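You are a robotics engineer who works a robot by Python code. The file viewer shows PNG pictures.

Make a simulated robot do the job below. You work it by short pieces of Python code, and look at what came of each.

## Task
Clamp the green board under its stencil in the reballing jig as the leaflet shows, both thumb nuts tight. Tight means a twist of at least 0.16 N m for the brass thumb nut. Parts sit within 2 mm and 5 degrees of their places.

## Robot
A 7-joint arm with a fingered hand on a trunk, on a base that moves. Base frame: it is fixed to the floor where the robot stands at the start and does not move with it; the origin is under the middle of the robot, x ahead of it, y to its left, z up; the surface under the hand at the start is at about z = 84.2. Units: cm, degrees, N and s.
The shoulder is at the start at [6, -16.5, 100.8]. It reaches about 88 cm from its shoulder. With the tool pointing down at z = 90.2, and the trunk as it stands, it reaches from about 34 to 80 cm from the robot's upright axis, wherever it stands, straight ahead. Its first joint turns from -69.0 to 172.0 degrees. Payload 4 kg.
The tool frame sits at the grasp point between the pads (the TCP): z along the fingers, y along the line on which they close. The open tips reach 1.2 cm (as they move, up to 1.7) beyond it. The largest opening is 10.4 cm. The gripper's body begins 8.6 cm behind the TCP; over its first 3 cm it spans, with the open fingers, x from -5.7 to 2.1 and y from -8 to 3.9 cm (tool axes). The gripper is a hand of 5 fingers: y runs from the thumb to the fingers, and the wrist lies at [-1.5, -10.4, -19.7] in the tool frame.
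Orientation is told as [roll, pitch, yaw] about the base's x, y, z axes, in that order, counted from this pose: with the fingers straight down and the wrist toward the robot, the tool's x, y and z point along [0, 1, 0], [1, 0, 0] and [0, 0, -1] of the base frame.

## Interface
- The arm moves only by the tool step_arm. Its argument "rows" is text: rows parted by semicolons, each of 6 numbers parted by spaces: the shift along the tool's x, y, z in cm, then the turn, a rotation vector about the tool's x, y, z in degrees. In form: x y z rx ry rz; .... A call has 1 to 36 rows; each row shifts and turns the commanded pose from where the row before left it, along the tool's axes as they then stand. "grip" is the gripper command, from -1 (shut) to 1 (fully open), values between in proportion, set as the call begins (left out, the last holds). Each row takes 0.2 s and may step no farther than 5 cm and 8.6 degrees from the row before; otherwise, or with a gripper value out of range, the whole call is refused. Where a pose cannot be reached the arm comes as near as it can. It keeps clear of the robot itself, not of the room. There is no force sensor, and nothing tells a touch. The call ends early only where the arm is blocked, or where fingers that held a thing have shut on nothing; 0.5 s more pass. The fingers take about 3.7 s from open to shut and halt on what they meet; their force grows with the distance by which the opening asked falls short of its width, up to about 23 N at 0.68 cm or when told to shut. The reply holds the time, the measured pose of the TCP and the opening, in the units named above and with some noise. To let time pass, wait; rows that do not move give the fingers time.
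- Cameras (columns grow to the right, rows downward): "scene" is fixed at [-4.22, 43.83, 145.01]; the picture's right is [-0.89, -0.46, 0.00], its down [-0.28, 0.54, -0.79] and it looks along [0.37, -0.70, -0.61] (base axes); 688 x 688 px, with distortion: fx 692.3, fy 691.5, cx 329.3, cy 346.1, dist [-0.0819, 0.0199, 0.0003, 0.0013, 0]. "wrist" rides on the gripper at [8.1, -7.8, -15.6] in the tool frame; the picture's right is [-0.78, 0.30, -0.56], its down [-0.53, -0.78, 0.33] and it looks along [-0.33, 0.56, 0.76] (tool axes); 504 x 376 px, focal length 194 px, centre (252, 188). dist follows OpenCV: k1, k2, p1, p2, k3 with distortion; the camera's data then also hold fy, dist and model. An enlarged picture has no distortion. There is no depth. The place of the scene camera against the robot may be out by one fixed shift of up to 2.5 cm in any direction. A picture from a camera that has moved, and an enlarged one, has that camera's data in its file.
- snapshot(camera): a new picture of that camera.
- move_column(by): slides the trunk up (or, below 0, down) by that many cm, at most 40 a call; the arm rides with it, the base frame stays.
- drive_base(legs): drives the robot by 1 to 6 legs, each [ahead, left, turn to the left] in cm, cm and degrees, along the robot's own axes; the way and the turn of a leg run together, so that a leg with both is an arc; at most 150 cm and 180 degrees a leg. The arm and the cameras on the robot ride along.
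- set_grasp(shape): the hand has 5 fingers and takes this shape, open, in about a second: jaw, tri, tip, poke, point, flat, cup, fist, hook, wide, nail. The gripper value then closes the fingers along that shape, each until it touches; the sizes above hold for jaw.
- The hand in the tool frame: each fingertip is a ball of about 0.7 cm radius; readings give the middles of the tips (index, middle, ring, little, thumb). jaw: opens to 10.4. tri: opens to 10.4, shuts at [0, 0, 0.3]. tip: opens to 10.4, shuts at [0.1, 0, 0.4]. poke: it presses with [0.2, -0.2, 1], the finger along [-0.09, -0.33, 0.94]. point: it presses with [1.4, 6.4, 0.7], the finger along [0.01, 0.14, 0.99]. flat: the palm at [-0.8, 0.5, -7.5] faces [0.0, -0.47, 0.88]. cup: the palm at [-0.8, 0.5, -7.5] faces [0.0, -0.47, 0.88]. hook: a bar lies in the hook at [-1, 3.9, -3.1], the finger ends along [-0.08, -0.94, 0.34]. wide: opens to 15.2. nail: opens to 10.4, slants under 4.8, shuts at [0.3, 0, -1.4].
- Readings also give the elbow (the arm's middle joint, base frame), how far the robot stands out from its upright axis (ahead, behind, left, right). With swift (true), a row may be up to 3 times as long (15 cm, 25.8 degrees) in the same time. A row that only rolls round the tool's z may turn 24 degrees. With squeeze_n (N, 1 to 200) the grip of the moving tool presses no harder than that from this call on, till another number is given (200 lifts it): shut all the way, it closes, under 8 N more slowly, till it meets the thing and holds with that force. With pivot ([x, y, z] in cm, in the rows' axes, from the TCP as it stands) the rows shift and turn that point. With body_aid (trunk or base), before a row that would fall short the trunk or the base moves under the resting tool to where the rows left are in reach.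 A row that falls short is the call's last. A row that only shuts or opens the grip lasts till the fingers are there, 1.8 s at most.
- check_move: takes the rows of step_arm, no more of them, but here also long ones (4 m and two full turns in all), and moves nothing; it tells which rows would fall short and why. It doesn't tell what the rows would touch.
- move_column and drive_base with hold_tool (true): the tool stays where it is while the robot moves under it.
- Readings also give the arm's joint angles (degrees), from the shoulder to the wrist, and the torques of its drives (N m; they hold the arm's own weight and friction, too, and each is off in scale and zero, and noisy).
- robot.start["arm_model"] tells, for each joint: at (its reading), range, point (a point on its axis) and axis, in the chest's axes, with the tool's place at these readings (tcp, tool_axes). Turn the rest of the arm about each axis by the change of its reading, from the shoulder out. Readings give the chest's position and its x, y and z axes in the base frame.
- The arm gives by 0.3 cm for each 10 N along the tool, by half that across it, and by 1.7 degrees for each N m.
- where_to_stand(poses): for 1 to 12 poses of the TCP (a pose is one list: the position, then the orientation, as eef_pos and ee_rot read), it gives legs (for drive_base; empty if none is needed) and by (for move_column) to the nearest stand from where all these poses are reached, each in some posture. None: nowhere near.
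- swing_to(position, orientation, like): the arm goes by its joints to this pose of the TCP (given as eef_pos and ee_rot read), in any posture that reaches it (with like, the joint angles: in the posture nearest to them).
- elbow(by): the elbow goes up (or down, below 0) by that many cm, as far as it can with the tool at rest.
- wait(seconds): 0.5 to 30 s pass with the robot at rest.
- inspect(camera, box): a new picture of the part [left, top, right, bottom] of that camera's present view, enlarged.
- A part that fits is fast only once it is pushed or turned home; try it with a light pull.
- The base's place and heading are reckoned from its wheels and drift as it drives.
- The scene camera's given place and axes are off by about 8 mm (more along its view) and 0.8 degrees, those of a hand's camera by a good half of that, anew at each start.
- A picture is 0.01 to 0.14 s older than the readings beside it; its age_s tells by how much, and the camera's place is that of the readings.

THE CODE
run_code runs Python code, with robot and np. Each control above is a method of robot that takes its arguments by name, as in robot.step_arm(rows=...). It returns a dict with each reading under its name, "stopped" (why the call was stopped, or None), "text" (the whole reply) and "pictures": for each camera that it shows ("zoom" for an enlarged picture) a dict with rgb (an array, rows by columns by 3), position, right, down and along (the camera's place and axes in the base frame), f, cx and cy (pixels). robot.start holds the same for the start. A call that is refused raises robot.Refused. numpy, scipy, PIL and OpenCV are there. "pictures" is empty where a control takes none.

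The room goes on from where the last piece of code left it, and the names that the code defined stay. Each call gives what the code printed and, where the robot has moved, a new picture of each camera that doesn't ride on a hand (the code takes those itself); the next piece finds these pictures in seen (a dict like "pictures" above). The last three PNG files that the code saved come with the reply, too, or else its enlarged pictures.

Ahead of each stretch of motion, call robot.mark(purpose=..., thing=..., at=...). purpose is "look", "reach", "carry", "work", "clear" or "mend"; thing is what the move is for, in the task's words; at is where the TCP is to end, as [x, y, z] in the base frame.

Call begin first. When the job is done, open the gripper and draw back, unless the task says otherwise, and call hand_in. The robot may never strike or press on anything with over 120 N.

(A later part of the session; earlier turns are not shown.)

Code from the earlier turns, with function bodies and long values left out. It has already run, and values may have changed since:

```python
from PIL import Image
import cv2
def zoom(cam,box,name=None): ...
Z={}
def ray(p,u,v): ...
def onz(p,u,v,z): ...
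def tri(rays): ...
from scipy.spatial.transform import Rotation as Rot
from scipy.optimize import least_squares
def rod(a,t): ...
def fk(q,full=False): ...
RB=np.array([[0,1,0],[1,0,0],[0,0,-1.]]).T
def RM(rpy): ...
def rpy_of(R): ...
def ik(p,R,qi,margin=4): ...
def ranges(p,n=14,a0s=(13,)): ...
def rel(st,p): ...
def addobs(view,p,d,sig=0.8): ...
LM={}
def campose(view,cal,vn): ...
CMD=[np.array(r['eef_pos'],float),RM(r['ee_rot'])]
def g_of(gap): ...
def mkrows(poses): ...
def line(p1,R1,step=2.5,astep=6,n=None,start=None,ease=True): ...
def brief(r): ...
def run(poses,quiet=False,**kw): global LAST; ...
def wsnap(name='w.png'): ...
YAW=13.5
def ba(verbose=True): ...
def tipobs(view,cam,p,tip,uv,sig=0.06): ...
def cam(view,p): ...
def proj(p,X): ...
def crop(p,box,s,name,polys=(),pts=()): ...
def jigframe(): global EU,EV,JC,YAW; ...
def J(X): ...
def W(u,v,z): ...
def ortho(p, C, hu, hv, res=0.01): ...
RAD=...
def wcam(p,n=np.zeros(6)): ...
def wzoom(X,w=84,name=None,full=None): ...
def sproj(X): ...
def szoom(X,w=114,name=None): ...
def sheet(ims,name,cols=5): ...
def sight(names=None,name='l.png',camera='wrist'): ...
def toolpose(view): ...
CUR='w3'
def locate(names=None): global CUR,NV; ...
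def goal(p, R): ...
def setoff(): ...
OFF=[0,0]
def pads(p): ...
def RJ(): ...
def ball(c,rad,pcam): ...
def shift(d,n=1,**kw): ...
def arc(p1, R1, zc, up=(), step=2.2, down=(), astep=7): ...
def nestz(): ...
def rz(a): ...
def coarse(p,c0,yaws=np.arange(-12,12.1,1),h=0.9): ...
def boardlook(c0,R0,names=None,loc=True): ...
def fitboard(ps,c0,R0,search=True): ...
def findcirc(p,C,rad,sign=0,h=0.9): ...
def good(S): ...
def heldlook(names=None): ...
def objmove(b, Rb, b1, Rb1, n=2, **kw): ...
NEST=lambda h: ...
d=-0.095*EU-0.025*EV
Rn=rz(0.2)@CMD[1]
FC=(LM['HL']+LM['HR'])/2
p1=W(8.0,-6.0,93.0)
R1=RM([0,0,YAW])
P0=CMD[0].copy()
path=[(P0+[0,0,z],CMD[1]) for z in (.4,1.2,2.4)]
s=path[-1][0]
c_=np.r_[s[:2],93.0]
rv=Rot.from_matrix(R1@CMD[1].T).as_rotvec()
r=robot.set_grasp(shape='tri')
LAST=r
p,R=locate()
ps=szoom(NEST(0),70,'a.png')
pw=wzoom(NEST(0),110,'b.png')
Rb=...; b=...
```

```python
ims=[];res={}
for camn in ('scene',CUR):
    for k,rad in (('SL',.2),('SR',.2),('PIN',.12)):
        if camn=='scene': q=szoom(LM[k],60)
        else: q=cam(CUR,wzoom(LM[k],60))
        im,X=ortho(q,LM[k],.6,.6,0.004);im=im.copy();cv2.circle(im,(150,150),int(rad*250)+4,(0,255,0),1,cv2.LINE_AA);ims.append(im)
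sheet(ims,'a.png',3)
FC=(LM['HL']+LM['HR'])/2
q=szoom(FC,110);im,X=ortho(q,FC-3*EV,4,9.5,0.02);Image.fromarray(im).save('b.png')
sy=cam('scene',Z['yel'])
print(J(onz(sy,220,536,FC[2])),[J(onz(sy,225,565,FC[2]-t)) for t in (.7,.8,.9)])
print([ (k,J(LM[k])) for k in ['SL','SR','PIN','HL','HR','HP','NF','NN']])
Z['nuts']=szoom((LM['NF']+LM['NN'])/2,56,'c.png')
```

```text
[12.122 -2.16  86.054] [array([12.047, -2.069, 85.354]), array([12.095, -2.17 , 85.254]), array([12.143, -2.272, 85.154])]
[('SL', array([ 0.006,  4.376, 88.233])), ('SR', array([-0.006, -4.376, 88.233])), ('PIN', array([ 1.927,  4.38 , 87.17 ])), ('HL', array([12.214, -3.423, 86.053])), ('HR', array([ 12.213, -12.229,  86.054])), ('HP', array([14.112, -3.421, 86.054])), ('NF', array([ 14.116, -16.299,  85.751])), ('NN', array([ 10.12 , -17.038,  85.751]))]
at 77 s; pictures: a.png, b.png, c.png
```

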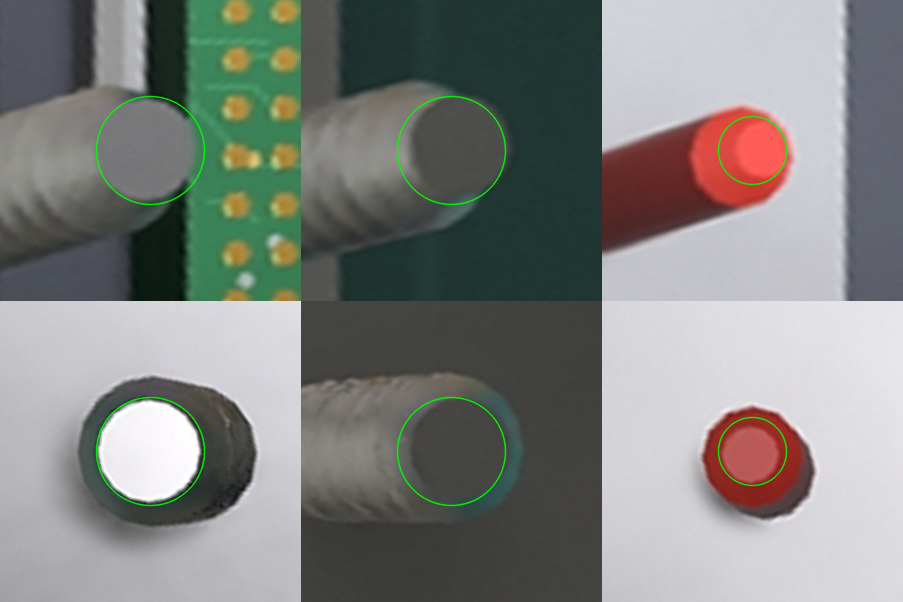

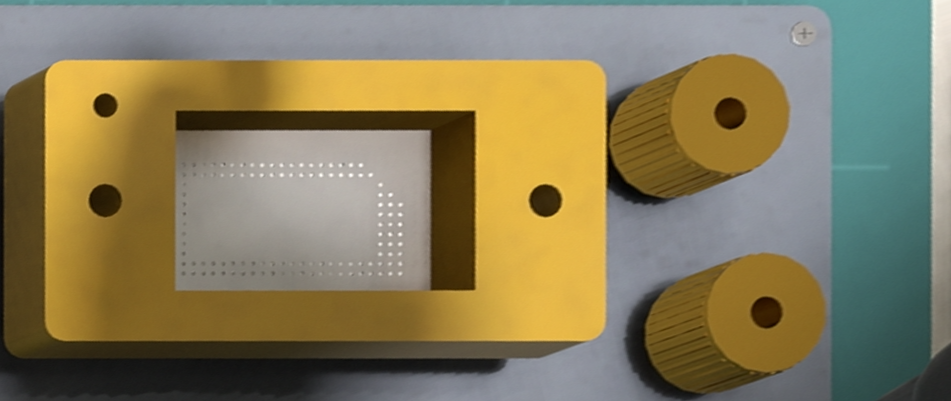

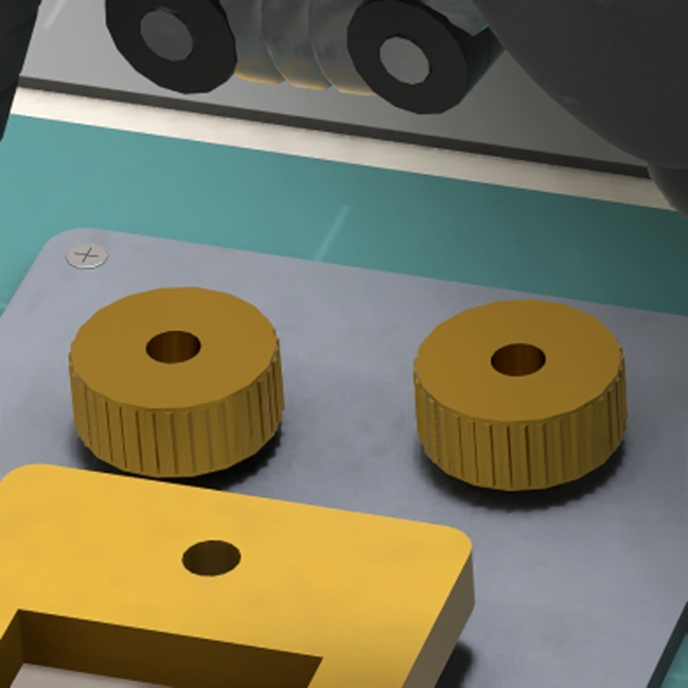

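```python
for camn,dd in (('scene',dict(SL=(0.005,0.02),SR=(0.005,-0.025),PIN=(0.005,-0.03))),(CUR,dict(SL=(0.0,0.008),SR=(0.005,-0.035),PIN=(-0.012,0.01)))):
    for k,(du,dv) in dd.items():
        q=szoom(LM[k],114) if camn=='scene' else cam(CUR,wzoom(LM[k],84))
        addobs(camn,q,{k:tuple(proj(q,LM[k]+du*EU+dv*EV)[0])},0.4)
ba(False);jigframe();print([(k,J(LM[k])) for k in ['SL','SR','PIN','HL','HR','HP']])
FC=(LM['HL']+LM['HR'])/2
R1=RM([0,0,YAW]);p1=FC+[0,0,-0.3]-R1@np.array([0.05,-0.05,0.8])
OFF[:]=[np.array([0.02,-.08,-.15]),Rot.from_euler('xyz',[-.1,.2,.15],degrees=True).as_matrix()]
robot.mark(purpose='reach',thing='yellow stencil frame',at=p1.round(1).tolist())
def curve(p1,R1,ctrl,n):
    s=CMD[0];rv=Rot.from_matrix(R1@CMD[1].T).as_rotvec();ts=np.arange(1,n+1)/n;ts=ts-0.35*np.sin(2*np.pi*ts)/(2*np.pi)
    return [((1-t)**2*s+2*t*(1-t)*ctrl+t*t*p1,Rot.from_rotvec(rv*min(1,t*1.15)).as_matrix()@CMD[1]) for t in ts]
pg,Rg=goal(p1+[0,0,0.4],R1)
r=run(curve(pg,Rg,np.r_[pg[:2],92.5],6),grip=g_of(7.4))
p,R=locate();print([J(p+R@np.array(r['fingertips'][i])) for i in (0,1,4)])
szoom(FC,130,'a.png');zoom('wrist',[170,160,350,294],'b.png');
```

```text
[('SL', array([ 0.004,  4.399, 88.226])), ('SR', array([-0.004, -4.399, 88.224])), ('PIN', array([ 1.911,  4.401, 87.205])), ('HL', array([12.209, -3.411, 86.054])), ('HR', array([ 12.208, -12.216,  86.055])), ('HP', array([14.107, -3.409, 86.055]))]
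t 83.8 pos [37.1, -11.66, 87.07] rot [0.1, -0.1, 14.0] gap 7.09 | cmd [ 37.225 -11.623  87.104] [ 0.05  -0.218 13.636] stopped None
   q [118.6, 28.8, -109.2, 120.8, -101.9, 94.7, -55.8] tau [14.24, 0.04, 6.61, -2.46, -0.62, 0.46, -0.22] chest [2.6, -44.31, 100.88]
   tips [[0.75, 4.42, 0.41], [-0.88, 4.42, 0.39], [-2.47, -0.65, -5.62], [-3.66, -0.79, -6.22], [0.01, -4.44, 0.28]]
{'TFR': ([0.52, -0.48], 0.03), 'TNR': ([0.04, 0.05], 0.39), 'JFR': ([0.03, 0.08], 0.69), 'PL': ([0.06, 0.12], 1.06), 'PR': ([0.06, 0.09], 0.39), 'HL': ([0.05, 0.08], 0.59), 'HR': ([0.38, 0.29], 0.01), 'PP': ([0.05, 0.13], 1.09), 'HP': ([0.06, 0.08], 1.38), 'NF': ([-0.26, 0.0], 0.01), 'NN': ([0.03, 0.06], 1.08)}
w22 ['TNR', 'JFR', 'PL', 'PP', 'HP', 'NN'] tool [ 37.246 -11.819  87.022] J [12.218 -7.985 87.022] [ 0.003 -0.086 14.018] noise [-0.001 -0.075 -0.041 -0.034  0.008  0.013] true-cmd [ 0.021 -0.197 -0.082]
[array([16.635, -7.219, 86.619]), array([16.641, -8.849, 86.639]), array([ 7.778, -7.991, 86.735])]
at 84 s; pictures: scene, l.png, a.png, b.png
```

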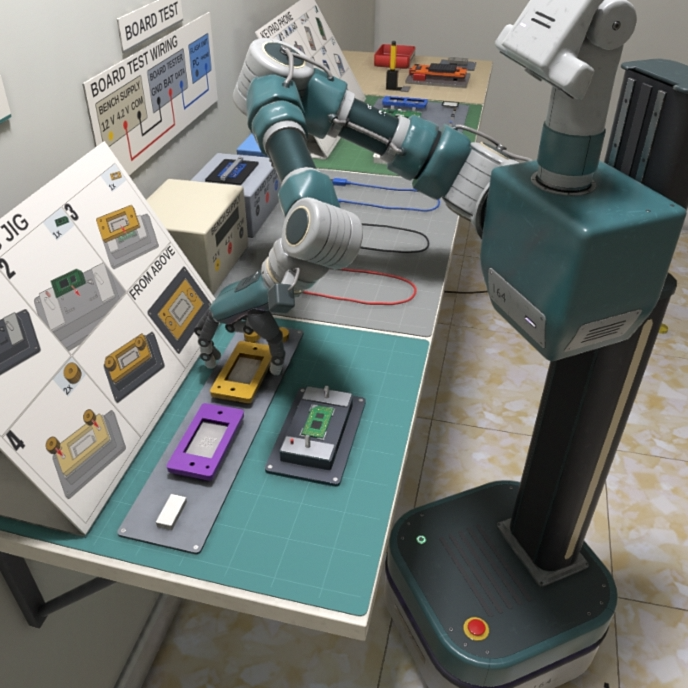

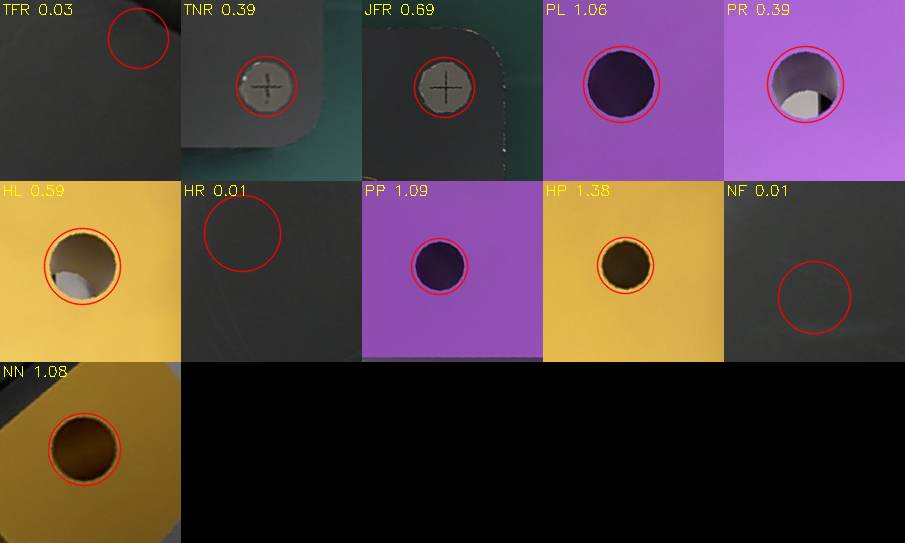

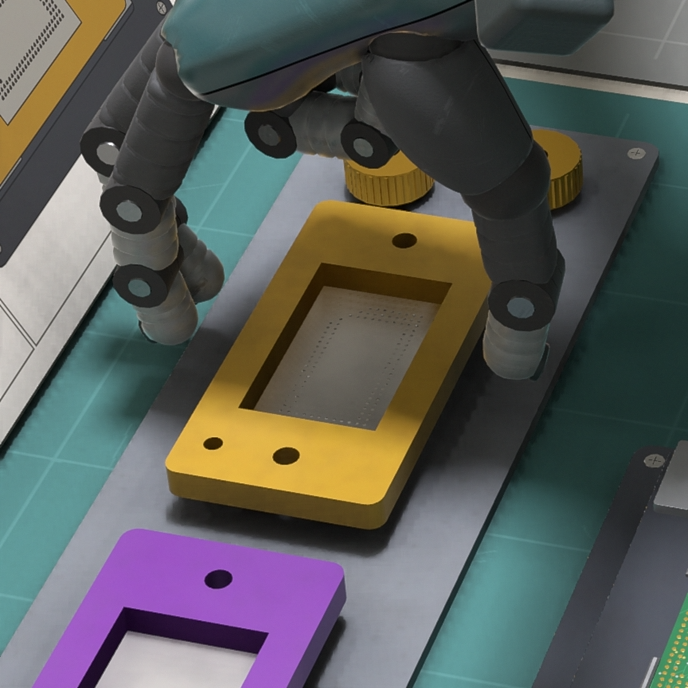

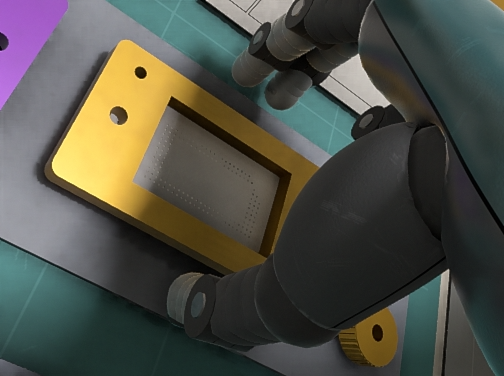

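```python
d=0.17*EV+np.array([0,0,-0.98])
robot.mark(purpose='reach',thing='yellow stencil frame',at=(CMD[0]+d).round(1).tolist())
r=run(line(CMD[0]+d,rz(-0.2)@CMD[1],n=2),quiet=True)
r=shift([0,0,0],grip=-1,squeeze_n=12)
FH={'HL':np.array([0,4.4,0]),'HR':np.array([0,-4.4,0]),'HP':np.array([1.9,4.4,0])};FR={k:RAD.pop(k) for k in FH}
def rectpts(hu,hv,rc,n):
    out=[]
    for s in (1,-1):
        out+=[((s*hu,v,0),(s,0,0)) for v in np.linspace(-hv+rc,hv-rc,int(hv*n))]
        out+=[((u,s*hv,0),(0,s,0)) for u in np.linspace(-hu+rc,hu-rc,int(hu*n))]
    return out
def circpts(c,rad,n=16): return [(np.array(c)+rad*np.array([np.cos(t),np.sin(t),0]),(np.cos(t),np.sin(t),0)) for t in np.arange(n)*2*np.pi/n]
FE=rectpts(2.8,5.6,.6,4)+rectpts(1.8,3.0,.2,4)+circpts(FH['HL'],.33)+circpts(FH['HR'],.33)+circpts(FH['HP'],.24)
FE=(np.array([e[0] for e in FE],float),np.array([e[1] for e in FE],float))
def fitedges(ps,model,c0,R0,rng_=(0.16,0.1,0.06,0.04),prior=None,thr=0.02):
    P,N=model;x=np.zeros(6)
    ims=[np.log(cv2.GaussianBlur(p['rgb'].astype(np.float32),(0,0),0.8)+15) for p in ps]
    def pose(x): return c0+x[:3],Rot.from_rotvec(np.radians(x[3:])).as_matrix()@R0
    for rg in rng_:
        c,R=pose(x);M=[]
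        for p,im in zip(ps,ims):
            X=c+P@R.T;uv=proj(p,X);tg=proj(p,X+0.01*np.cross([0,0,1],N)@R.T)-uv;tg/=np.linalg.norm(tg,axis=1)[:,None];nn=np.c_[-tg[:,1],tg[:,0]]
            sc=p['f']/((c-p['position'])@p['along']);L=max(rg*sc,2.0);t=np.arange(-L-.5,L+.51,0.25)
            S=0
            for o in (-1.5,0,1.5):
                Q=(uv[:,None]+o*tg[:,None]+t[None,:,None]*nn[:,None]-0.5).astype(np.float32)
                S=S+cv2.remap(im,Q[...,0],Q[...,1],cv2.INTER_CUBIC,borderMode=cv2.BORDER_REPLICATE)/3
            G=np.linalg.norm(S[:,4:]-S[:,:-4],axis=2);tt=t[2:-2];i=(G*np.exp(-(tt/L)**2*.7)).argmax(1)
            ok=(G[np.arange(len(G)),i]>thr)&(i>0)&(i<G.shape[1]-1)&(uv.min(1)>4)&(uv[:,0]<im.shape[1]-4)&(uv[:,1]<im.shape[0]-4)
            M.append((ok,(uv+tt[i][:,None]*nn)[ok],nn[ok]))
        def res(x):
            c,R=pose(x);r=[((proj(p,c+P[ok]@R.T)-q)*nn).sum(1) for p,(ok,q,nn) in zip(ps,M)]
            return np.concatenate(r+[x/np.array(prior or [1,1,1,10,10,10])])
        s=least_squares(res,x,loss='cauchy',f_scale=.5);x=s.x
    c,R=pose(x)
    print('fit J',J(c),'tilt',Rot.from_matrix(RJ().T@R).as_rotvec(degrees=True),[int(m[0].sum()) for m in M],'med',np.median(np.abs(s.fun)).round(2))
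    return c,R
def framelook(c0,R0):
    pw=cam(CUR,zoom('wrist',[175,165,315,270]));ps=szoom(c0,110)
    q=[findcirc(pp,c0+R0@FH['HP'],*FR['HP'])[0] for pp in (pw,ps)]
    c0=c0+(q[0]+q[1])/2-(c0+R0@FH['HP'])
    c,Rf=fitedges([pw,ps],FE,c0,R0)
    pts=[(c+FE[0]@Rf.T,(255,0,0))]
    crop(pw,[0,0,504,376],2,'b.png',pts=pts);crop(ps,[0,0,688,688],1,'a.png',pts=pts)
    p,R=toolpose(CUR);print('  in tool',R.T@(c-p),Rot.from_matrix(R.T@Rf@RB).as_rotvec(degrees=True))
    return c,Rf
p,R=locate();c,Rf=framelook(FC,RJ())
```

```text
t 86.1 pos [37.25, -11.46, 86.12] rot [0.0, -0.2, 13.5] gap 5.12 | cmd [ 37.185 -11.458  86.124] [ 0.05  -0.218 13.436] stopped None
   q [117.5, 28.3, -109.8, 120.6, -102.8, 94.4, -54.7] tau [14.08, -0.12, 5.96, -2.31, -0.69, 0.44, -0.17] chest [2.59, -44.31, 100.88]
   tips [[0.86, 3.44, 0.42], [-0.88, 3.35, 0.39], [-2.42, -0.64, -6.01], [-3.59, -0.78, -6.52], [0.03, -3.17, 0.18]]
{'TFR': ([-0.39, -0.56], 0.04), 'TNR': ([0.09, -0.06], 0.36), 'JFR': ([0.1, -0.08], 0.67), 'PL': ([0.12, -0.03], 1.07), 'PR': ([0.13, -0.08], 0.4), 'PP': ([0.12, -0.03], 1.11), 'NF': ([-0.51, -0.32], 0.01), 'NN': ([0.09, -0.06], 1.11)}
w23 ['TNR', 'JFR', 'PL', 'PP', 'NN'] tool [ 37.263 -11.609  86.103] J [12.276 -7.78  86.103] [ 0.086 -0.049 13.54 ] noise [-0.098  0.056 -0.033 -0.083 -0.017  0.005] true-cmd [ 0.079 -0.152 -0.021]
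fit J [12.397 -7.786 86.058] tilt [-0.073 -0.178 -0.037] [113, 137] med 0.26
  in tool [-0.005  0.121  0.045] [-0.13  -0.159 -0.257]
at 86 s; pictures: scene, l.png, b.png, a.png
```

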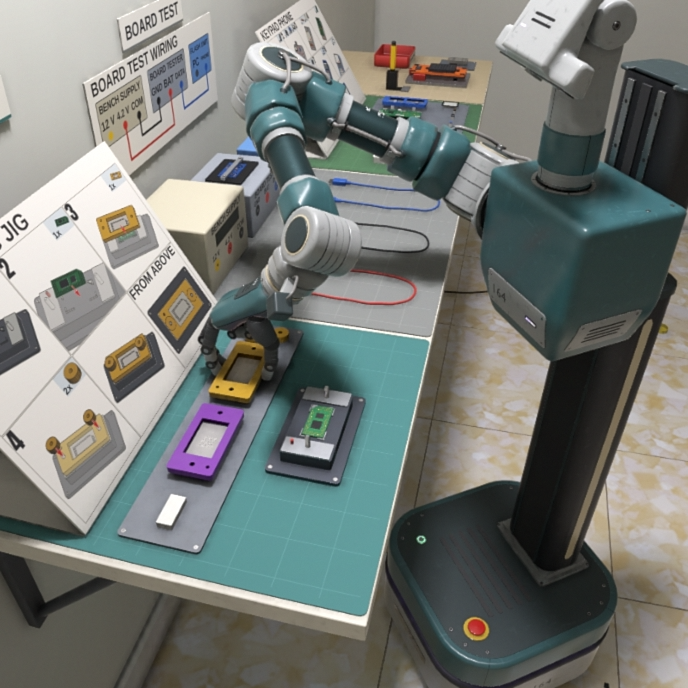

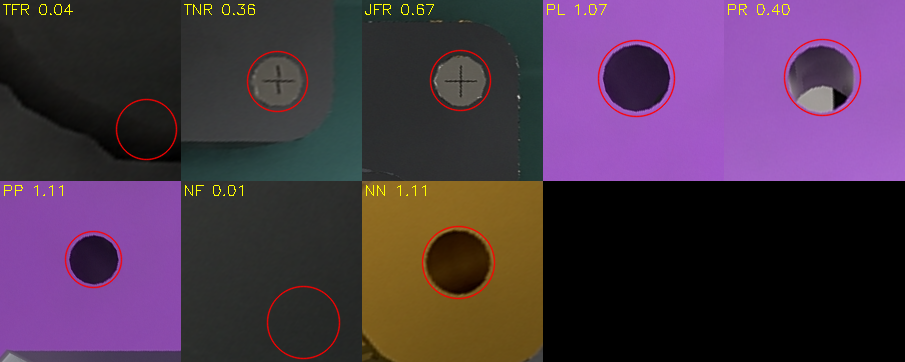

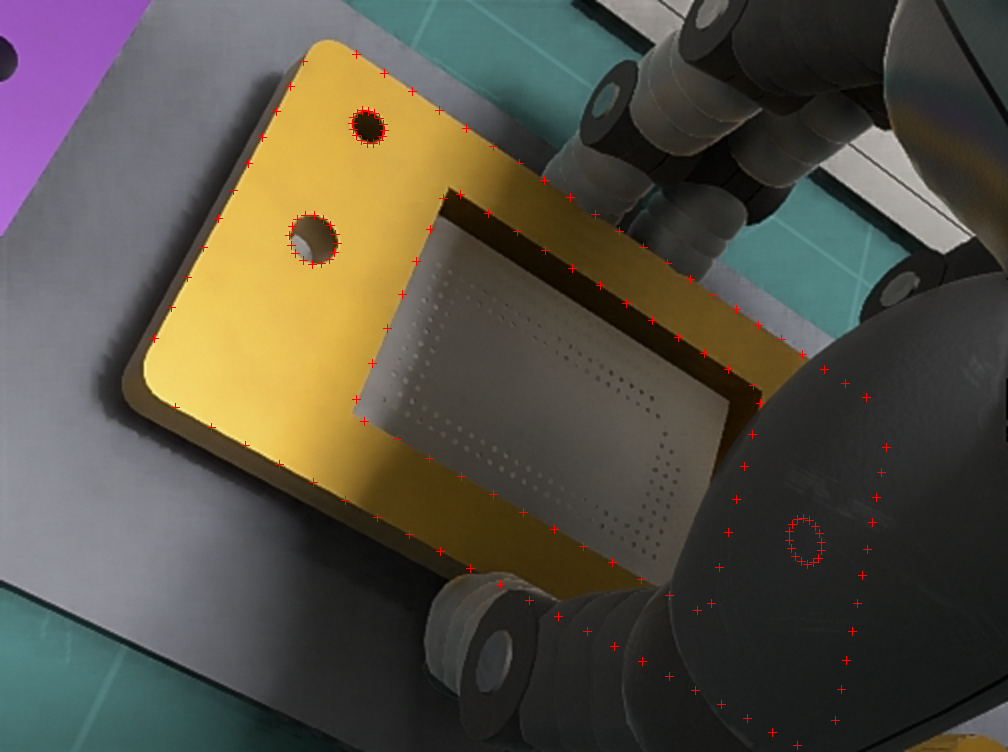

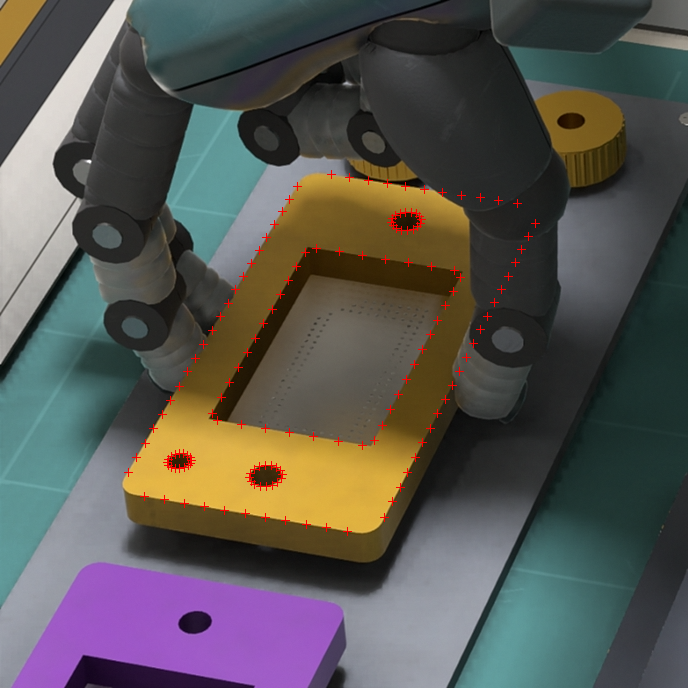

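```python
ct=R.T@(c-p);Rft=R.T@Rf
ZS=LM['SL'][2]
R1=RJ()@Rft.T;tgt=W(0,0,ZS+0.8+0.35);p1=tgt-R1@ct
OFF[:]=[np.array([.08,-.15,-.05]),Rot.from_euler('xyz',[-.1,.05,.2],degrees=True).as_matrix()]
path=arc(*goal(p1,R1),90.8,up=(.5,.9),down=(.6,.3),step=1.8)
robot.mark(purpose='carry',thing='yellow stencil frame',at=p1.round(1).tolist())
r=run(path)
p,R=locate();c,Rf=framelook(p+R@ct,R@Rft)
print([J(c+Rf@(FH[k]-[0,0,.8])) for k in FH])
```

```text
t 89.1 pos [23.4, -6.95, 89.62] rot [0.0, -0.2, 13.5] gap 5.08 | cmd [23.284 -6.863 89.471] [ 0.244  0.058 13.377] stopped None
   q [120.0, 5.6, -100.6, 111.2, -89.5, 100.8, -43.2] tau [13.32, 3.62, 5.67, -2.93, -0.67, 0.59, -0.19] chest [2.35, -44.11, 100.83]
   tips [[0.95, 3.32, 0.43], [-0.88, 3.35, 0.39], [-2.52, -0.5, -6.59], [-3.76, -0.39, -7.08], [0.03, -3.17, 0.18]]
{'TFL': ([0.06, 0.09], 0.13), 'TNL': ([0.05, 0.09], 0.16), 'TFR': ([-0.27, 0.25], 0.02), 'TNR': ([0.24, -0.47], 0.01), 'JFL': ([0.04, 0.06], 0.64), 'JNL': ([0.04, 0.05], 0.18), 'JFR': ([0.56, 0.56], 0.03), 'JNR': ([0.05, 0.04], 0.72), 'PL': ([0.04, 0.08], 1.03), 'PR': ([0.04, 0.08], 1.0), 'PP': ([0.04, 0.07], 1.22), 'NF': ([-0.24, 0.34], 0.01), 'NN': ([0.13, -0.45], 0.16)}
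w24 ['TFL', 'TNL', 'JFL', 'JNL', 'JNR', 'PL', 'PR', 'PP'] tool [23.451 -7.094 89.548] J [-0.06  -0.095 89.548] [ 0.053 -0.007 13.529] noise [-0.03  -0.036 -0.026 -0.047 -0.04  -0.057] true-cmd [ 0.167 -0.231  0.078]
fit J [ 0.034 -0.096 89.508] tilt [-0.996 -0.123 -0.016] [111, 143] med 0.3
  in tool [-0.     0.095  0.04 ] [-0.118 -1.048 -0.293]
[array([ 0.037,  4.289, 88.632]), array([ 0.035, -4.509, 88.785]), array([ 1.937,  4.289, 88.636])]
at 89 s; pictures: scene, l.png, b.png, a.png
```

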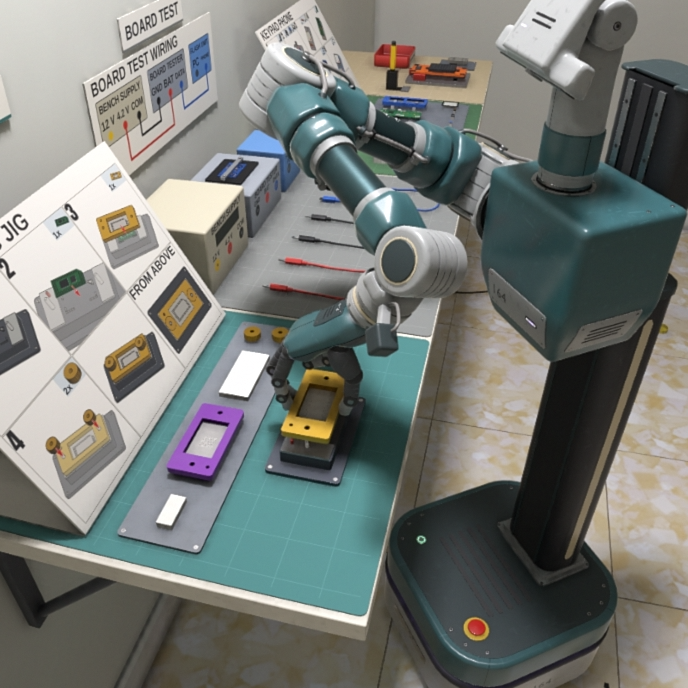

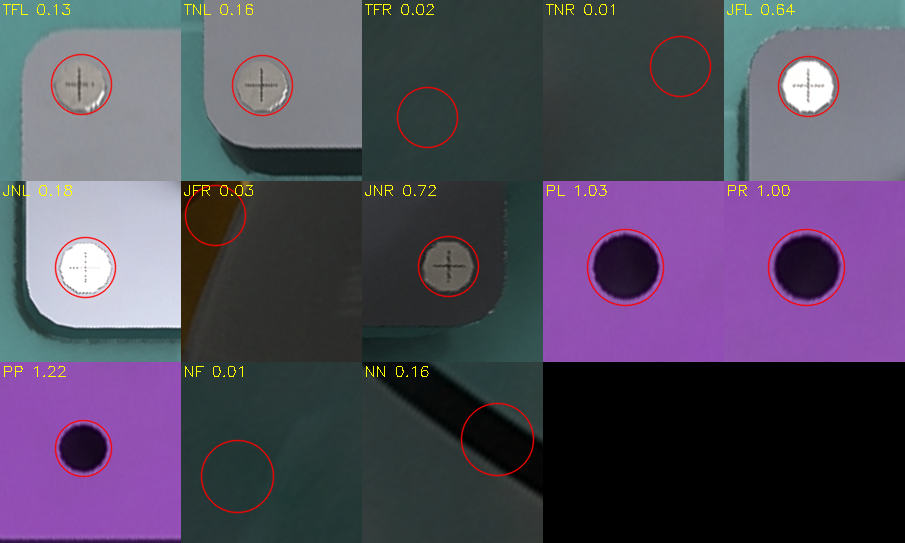

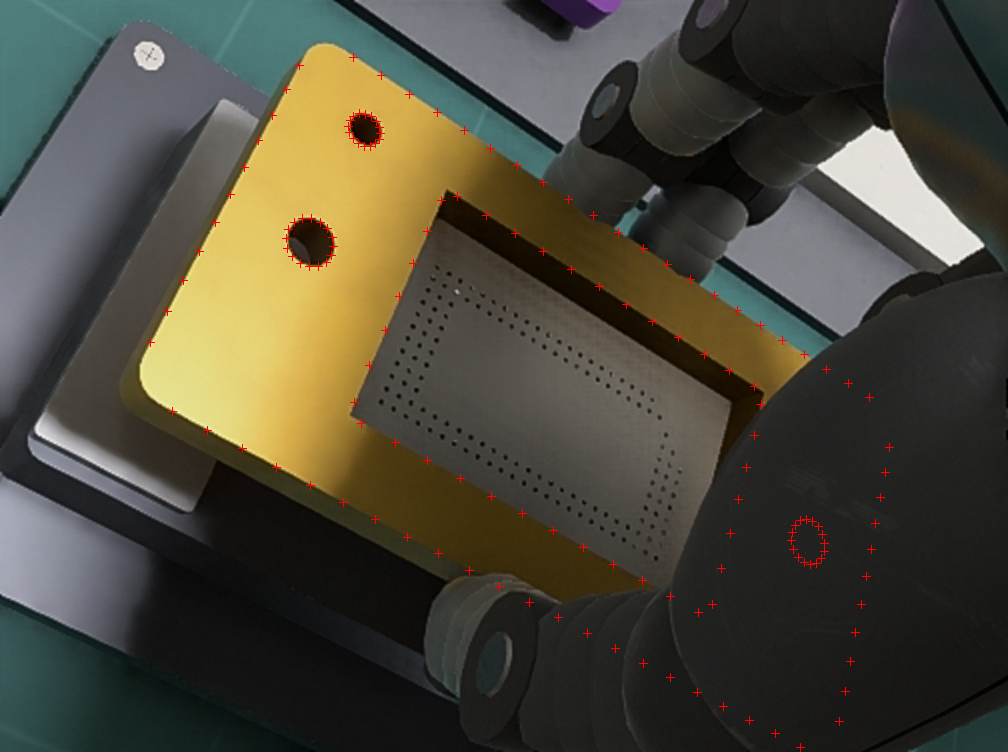

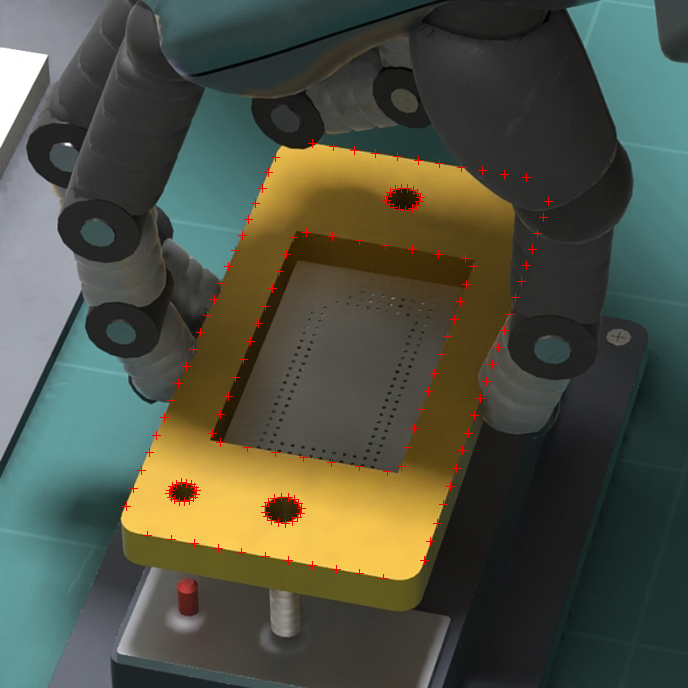

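```python
ct=R.T@(c-p);Rft=R.T@Rf;ZS=LM['SL'][2]
robot.mark(purpose='carry',thing='yellow stencil frame',at=W(-.1,0,87.35).round(1).tolist())
r=objmove(c,Rf,W(0,0,ZS+0.8+0.03),RJ())
JN=['JFL','JNL','JNR','PL','PR','PP']
p,R=locate(JN);c,Rf=framelook(p+R@ct,R@Rft)
print([J(c+Rf@(FH[k]-[0,0,.8])) for k in FH],ZS)
```

```text
t 89.8 pos [23.37, -6.91, 89.05] rot [0.9, 0.2, 13.5] gap 5.08 | cmd [23.228 -6.779 89.018] [ 1.239  0.189 13.395] stopped None
   q [119.4, 5.9, -100.9, 112.0, -90.5, 99.9, -42.1] tau [13.41, 3.25, 6.19, -2.85, -0.69, 0.54, -0.12] chest [2.36, -44.11, 100.82]
   tips [[0.95, 3.32, 0.43], [-0.88, 3.35, 0.39], [-2.52, -0.5, -6.59], [-3.76, -0.39, -7.08], [0.03, -3.17, 0.18]]
{'JFL': ([-0.04, 0.03], 0.71), 'JNL': ([-0.02, 0.02], 0.2), 'JNR': ([-0.02, 0.03], 0.74), 'PL': ([-0.05, 0.03], 1.03), 'PR': ([-0.05, 0.04], 1.01), 'PP': ([-0.05, 0.03], 1.24)}
w25 ['JFL', 'JNL', 'JNR', 'PL', 'PR', 'PP'] tool [23.366 -7.044 88.97 ] J [-0.129 -0.029 88.97 ] [ 0.99   0.335 13.55 ] noise [ 0.013 -0.016  0.013  0.012 -0.033 -0.031] true-cmd [ 0.138 -0.265 -0.048]
fit J [-0.026 -0.033 88.923] tilt [-0.009  0.219  0.039] [112, 144] med 0.29
  in tool [-0.004  0.104  0.046] [-0.113 -1.001 -0.323]
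[array([-0.032,  4.367, 88.123]), array([-0.026, -4.433, 88.124]), array([ 1.868,  4.368, 88.115])] 88.22506963780552
at 90 s; pictures: scene, l.png, b.png, a.png
```

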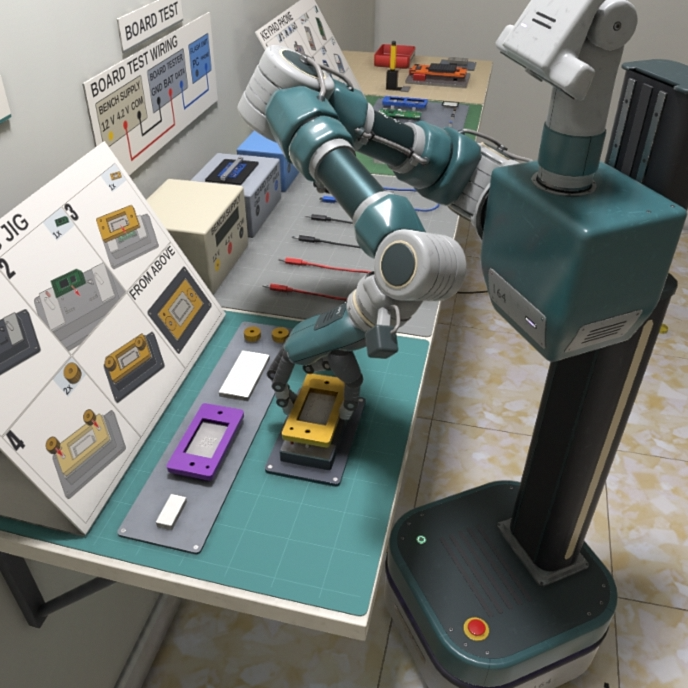

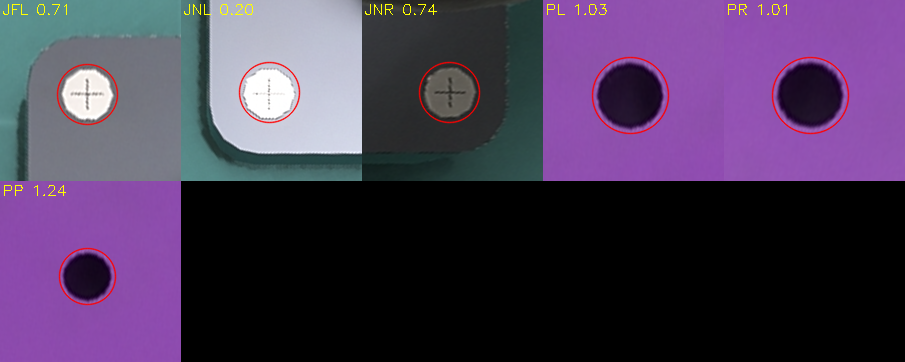

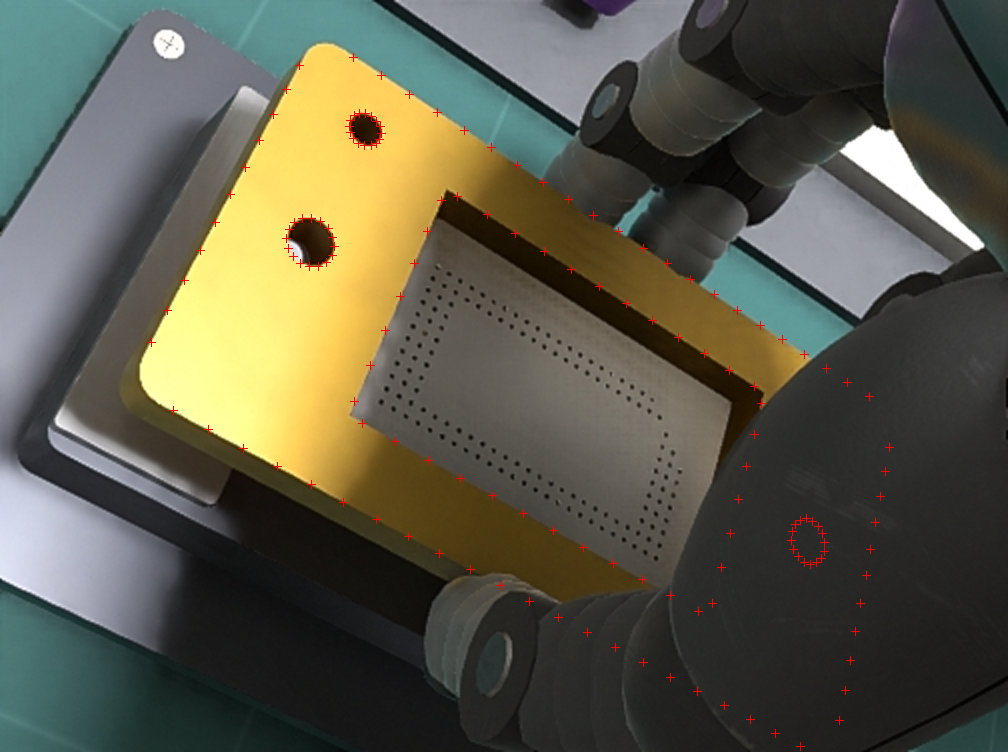

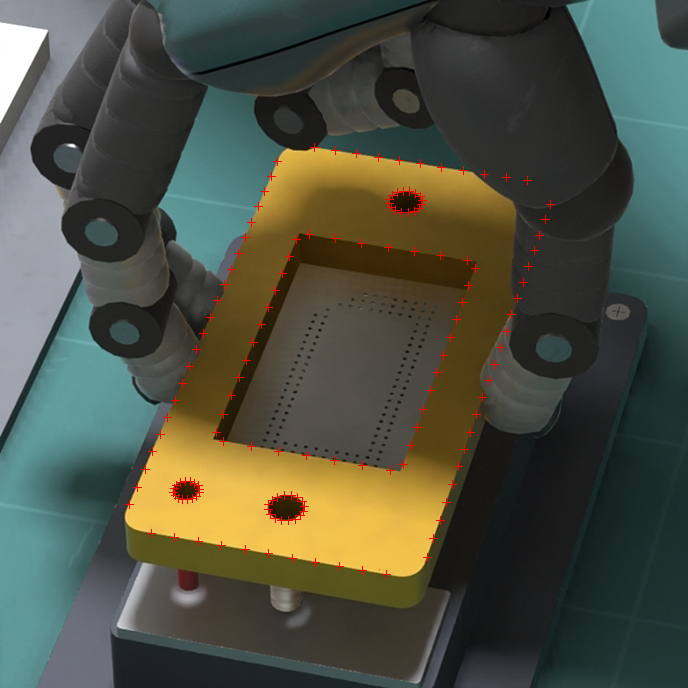

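```python
r=objmove(c,Rf,W(0,0,nestz()+0.26+0.8-0.02),RJ(),n=5)
p,R=locate(JN);c,Rf=framelook(p+R@ct,R@Rft)
print([J(c+Rf@(FH[k]-[0,0,.8])) for k in FH],nestz()+.26)
```

```text
t 91.1 pos [23.34, -6.83, 87.36] rot [1.1, 0.0, 13.4] gap 5.08 | cmd [23.245 -6.74  87.38 ] [ 1.25  -0.03  13.356] stopped None
   q [117.8, 5.1, -102.4, 112.1, -92.2, 99.0, -40.8] tau [13.01, 1.69, 5.52, -2.97, -0.53, -0.2, -0.15] chest [2.46, -44.31, 100.8]
   tips [[0.85, 3.3, 0.4], [-0.89, 3.31, 0.27], [-2.52, -0.5, -6.59], [-3.76, -0.39, -7.08], [0.0, -3.34, 0.35]]
{'JFL': ([0.0, -0.01], 0.73), 'JNL': ([0.02, -0.01], 0.22), 'JNR': ([0.02, 0.03], 0.75), 'PL': ([-0.03, -0.01], 1.03), 'PR': ([-0.03, 0.01], 1.01), 'PP': ([-0.03, -0.01], 1.25)}
w26 ['JFL', 'JNL', 'JNR', 'PL', 'PR', 'PP'] tool [23.41  -6.872 87.341] J [-0.047  0.128 87.341] [ 1.055  0.276 13.42 ] noise [-0.031  0.007  0.045 -0.003 -0.006 -0.015] true-cmd [ 0.166 -0.131 -0.039]
fit J [ 0.001  0.047 87.337] tilt [ 0.03  -0.311  0.171] [108, 143] med 0.3
  in tool [-0.081  0.048  0.003] [-0.581 -1.025 -0.597]
[array([-0.008,  4.447, 86.539]), array([ 0.019, -4.353, 86.534]), array([ 1.892,  4.453, 86.549])] 86.50445376207665
at 91 s; pictures: scene, l.png, b.png, a.png
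```

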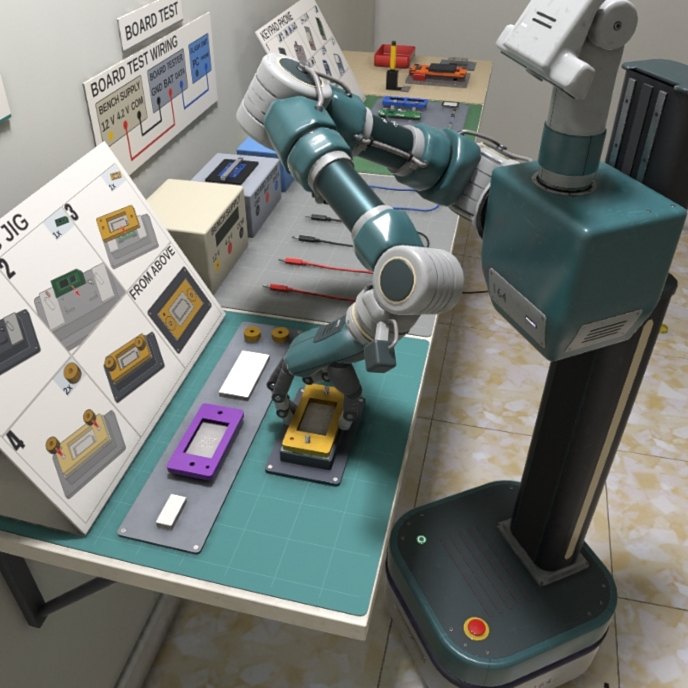

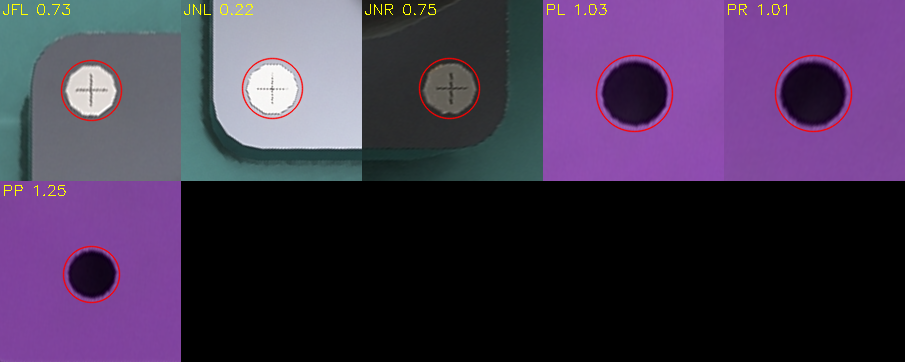

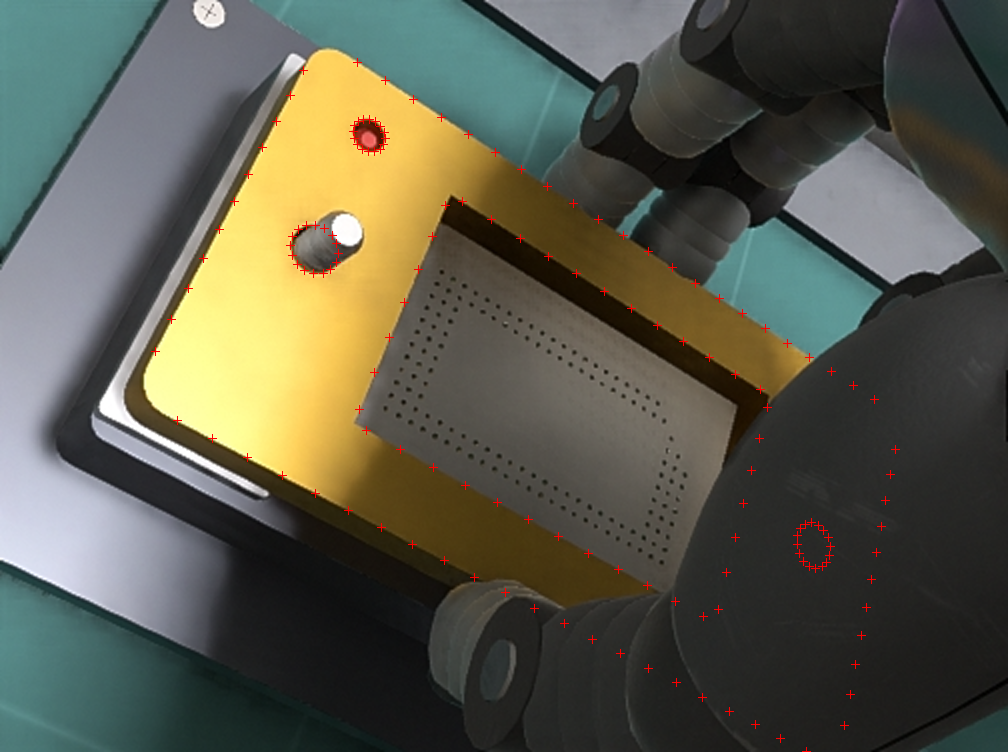

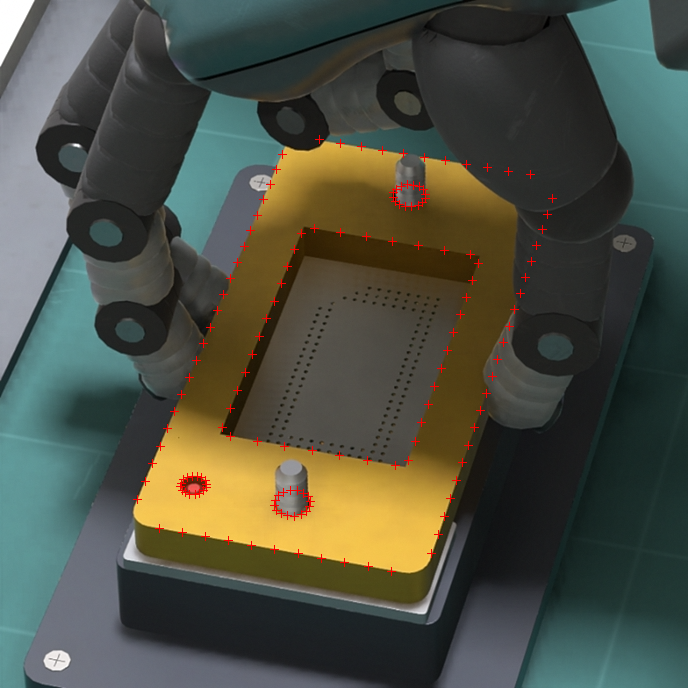

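```python
def chk(poses):
    c=robot.check_move(rows=mkrows([(np.array(p,float),RM([0,0,a])) for p,a in poses]));print(c['text'].split('fingertips')[0].strip())
NNp=LM['NN']+[0,0,.1];NFp=LM['NF']+[0,0,.1];up=np.array([0,0,5.]);sR=LM['SR']+[0,0,1];sL=LM['SL']+[0,0,1]
for a in (75,85,95):
    print(a);chk([(CMD[0]+up,14),(NNp+up,a),(NNp,a)])
chk([(CMD[0]+up,14),(NFp+up,75),(NFp,75)])
for s in (sR,sL):
    chk([(CMD[0]+up,14),(NNp+up,80),(NNp,80),(s+up,100),(s,100)]+[(s,a) for a in range(80,-181,-20)])
    chk([(CMD[0]+up,14),(NNp+up,80),(NNp,80),(s+up,100),(s,100)]+[(s,a) for a in (105,110,115,120,125)])
print(LAST['text'])
q=cam('scene',Z['nuts']);zt=LM['NN'][2]
def circ(c,rad,R=np.eye(3),n=48): t=np.linspace(0,2*np.pi,n);return c+rad*np.c_[np.cos(t),np.sin(t),0*t]@R.T
crop(q,[380,260,660,540],3,'a.png',[(circ(LM['NN'],1.17),(255,0,0)),(circ(LM['NN']-[0,0,1.0],1.2),(0,255,0)),(circ(LM['NN'],.315),(255,0,0))])
print(zt-LM['TNR'][2])
```

```text
75
every row is in reach
85
every row is in reach
95
every row is in reach
every row is in reach
every row is in reach
every row is in reach
every row is in reach
every row is in reach
clock: 91.1
eef_pos: [23.34, -6.83, 87.36]
ee_rot: [1.1, 0.0, 13.4]
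finger_gap: 5.08
shape: tri
fingertips: [[0.85, 3.3, 0.4], [-0.89, 3.31, 0.27], [-2.52, -0.5, -6.59], [-3.76, -0.39, -7.08], [0.0, -3.34, 0.35]]
joint angles: [117.8, 5.1, -102.4, 112.1, -92.2, 99.0, -40.8]
joint torques: [13.01, 1.69, 5.52, -2.97, -0.53, -0.2, -0.15]
elbow: [39.01, -27.79, 116.56]
joints allow a turn about the tool's z of: [270.0, -110.0]
trunk travel left (down, up): [-50.4, 40.6]
robot x, y, heading: [1.89, -44.65, 50.1]
stands out: [47.8, 24.0, 24.0, 24.5]
chest position: [2.46, -44.31, 100.8]
chest axes: [[0.6436, 0.7654, -0.0019], [-0.7654, 0.6436, 0.0012], [0.0021, 0.0007, 1.0]]
1.288062031560969
at 91 s; pictures: scene, a.png
```

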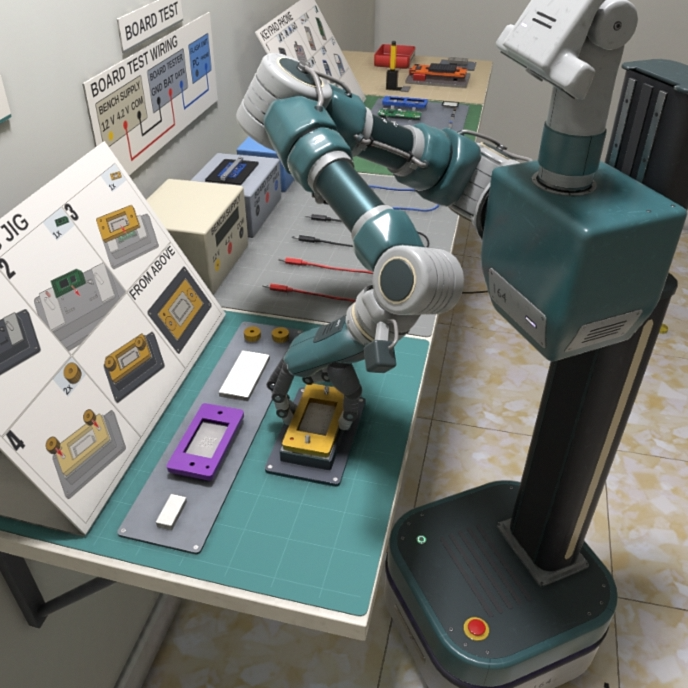

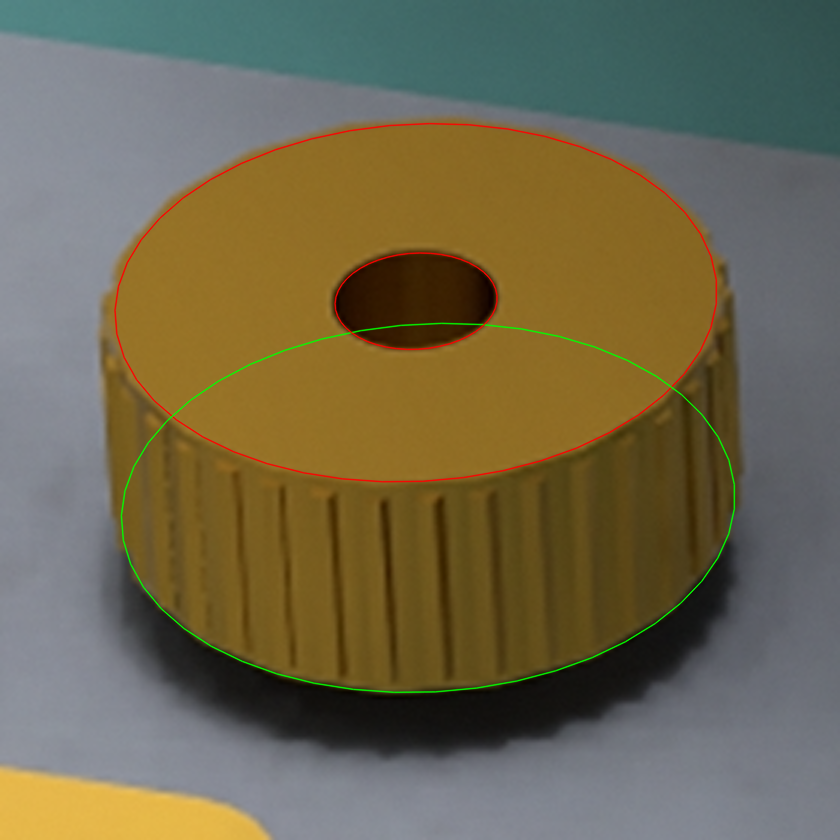

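```python
robot.mark(purpose='clear',thing='yellow stencil frame',at=(CMD[0]+[0,0,2.6]).round(1).tolist())
r=shift([0,0,0],grip=g_of(6.6),squeeze_n=200,quiet=True)
assert r['finger_gap']>5.9,r['text']
r=run([(CMD[0]+[0,0,z],CMD[1]) for z in (.8,2.0,2.8)],quiet=True)
NT=np.array([0.0,0.2,0.1])   # nut top centre in the tool frame
R1=RM([0,0,90]);p1=LM['NN']-R1@NT
OFF[:]=[np.array([0.05,-.15,-.1]),np.eye(3)]
robot.mark(purpose='reach',thing='first thumb nut',at=p1.round(1).tolist())
path=arc(*goal(p1+[0,0,2.1],R1),91.0,step=1.8)
r=run(path,grip=g_of(3.9))
p,R=locate();print('nut in tool',R.T@(LM['NN']-p));print([J(p+R@np.array(r['fingertips'][i])) for i in (0,1,4)])
ps=szoom(W(0,0,87.3),110,'a.png');c,Rf=fitedges([ps],FE,W(0,0,87.32),RJ())
zoom('wrist',[170,160,350,294],'b.png');
```

```text
t 96.8 pos [37.3, -21.27, 88.05] rot [0.0, 0.1, 90.1] gap 3.79 | cmd [ 37.324 -21.147  88.05 ] [ 0.  0. 90.] stopped None
   q [113.1, 70.7, -99.5, 136.6, -93.3, 60.0, -150.3] tau [8.61, -3.12, 6.5, -1.35, -0.33, -0.51, -0.12] chest [2.6, -44.54, 100.87]
   tips [[0.82, 2.73, 0.41], [-0.84, 2.65, 0.43], [-2.49, -0.73, -5.52], [-3.7, -0.8, -6.1], [0.06, -2.69, 0.28]]
{'TFL': ([0.33, 0.24], 0.07), 'TNL': ([0.04, 0.18], 0.08), 'TFR': ([-0.55, -0.54], 0.02), 'TNR': ([0.02, 0.14], 0.48), 'JFL': ([0.03, 0.15], 0.65), 'JNL': ([0.02, 0.15], 0.68), 'JFR': ([0.03, 0.14], 0.73), 'JNR': ([0.03, 0.14], 0.73), 'PL': ([0.03, 0.13], 0.78), 'PR': ([0.02, 0.12], 0.89), 'PP': ([0.03, 0.12], 0.93), 'NF': ([0.02, 0.15], 1.45), 'NN': ([0.02, 0.15], 0.98)}
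w27 ['TNR', 'JFL', 'JNL', 'JFR', 'JNR', 'PL', 'PR', 'PP', 'NF', 'NN'] tool [ 37.464 -21.424  87.995] J [ 10.155 -17.419  87.995] [ 0.091  0.233 90.177] noise [-0.007 -0.047  0.008 -0.007 -0.04   0.001] true-cmd [ 0.14  -0.277 -0.054]
nut in tool [0.146 0.397 2.167]
[array([ 10.002, -14.574,  87.575]), array([ 11.596, -15.044,  87.553]), array([  9.46 , -20.02 ,  87.726])]
fit J [-0.108  0.263 87.596] tilt [ 0.106 -0.139 -0.023] [149] med 0.2
at 97 s; pictures: scene, l.png, a.png, b.png
```

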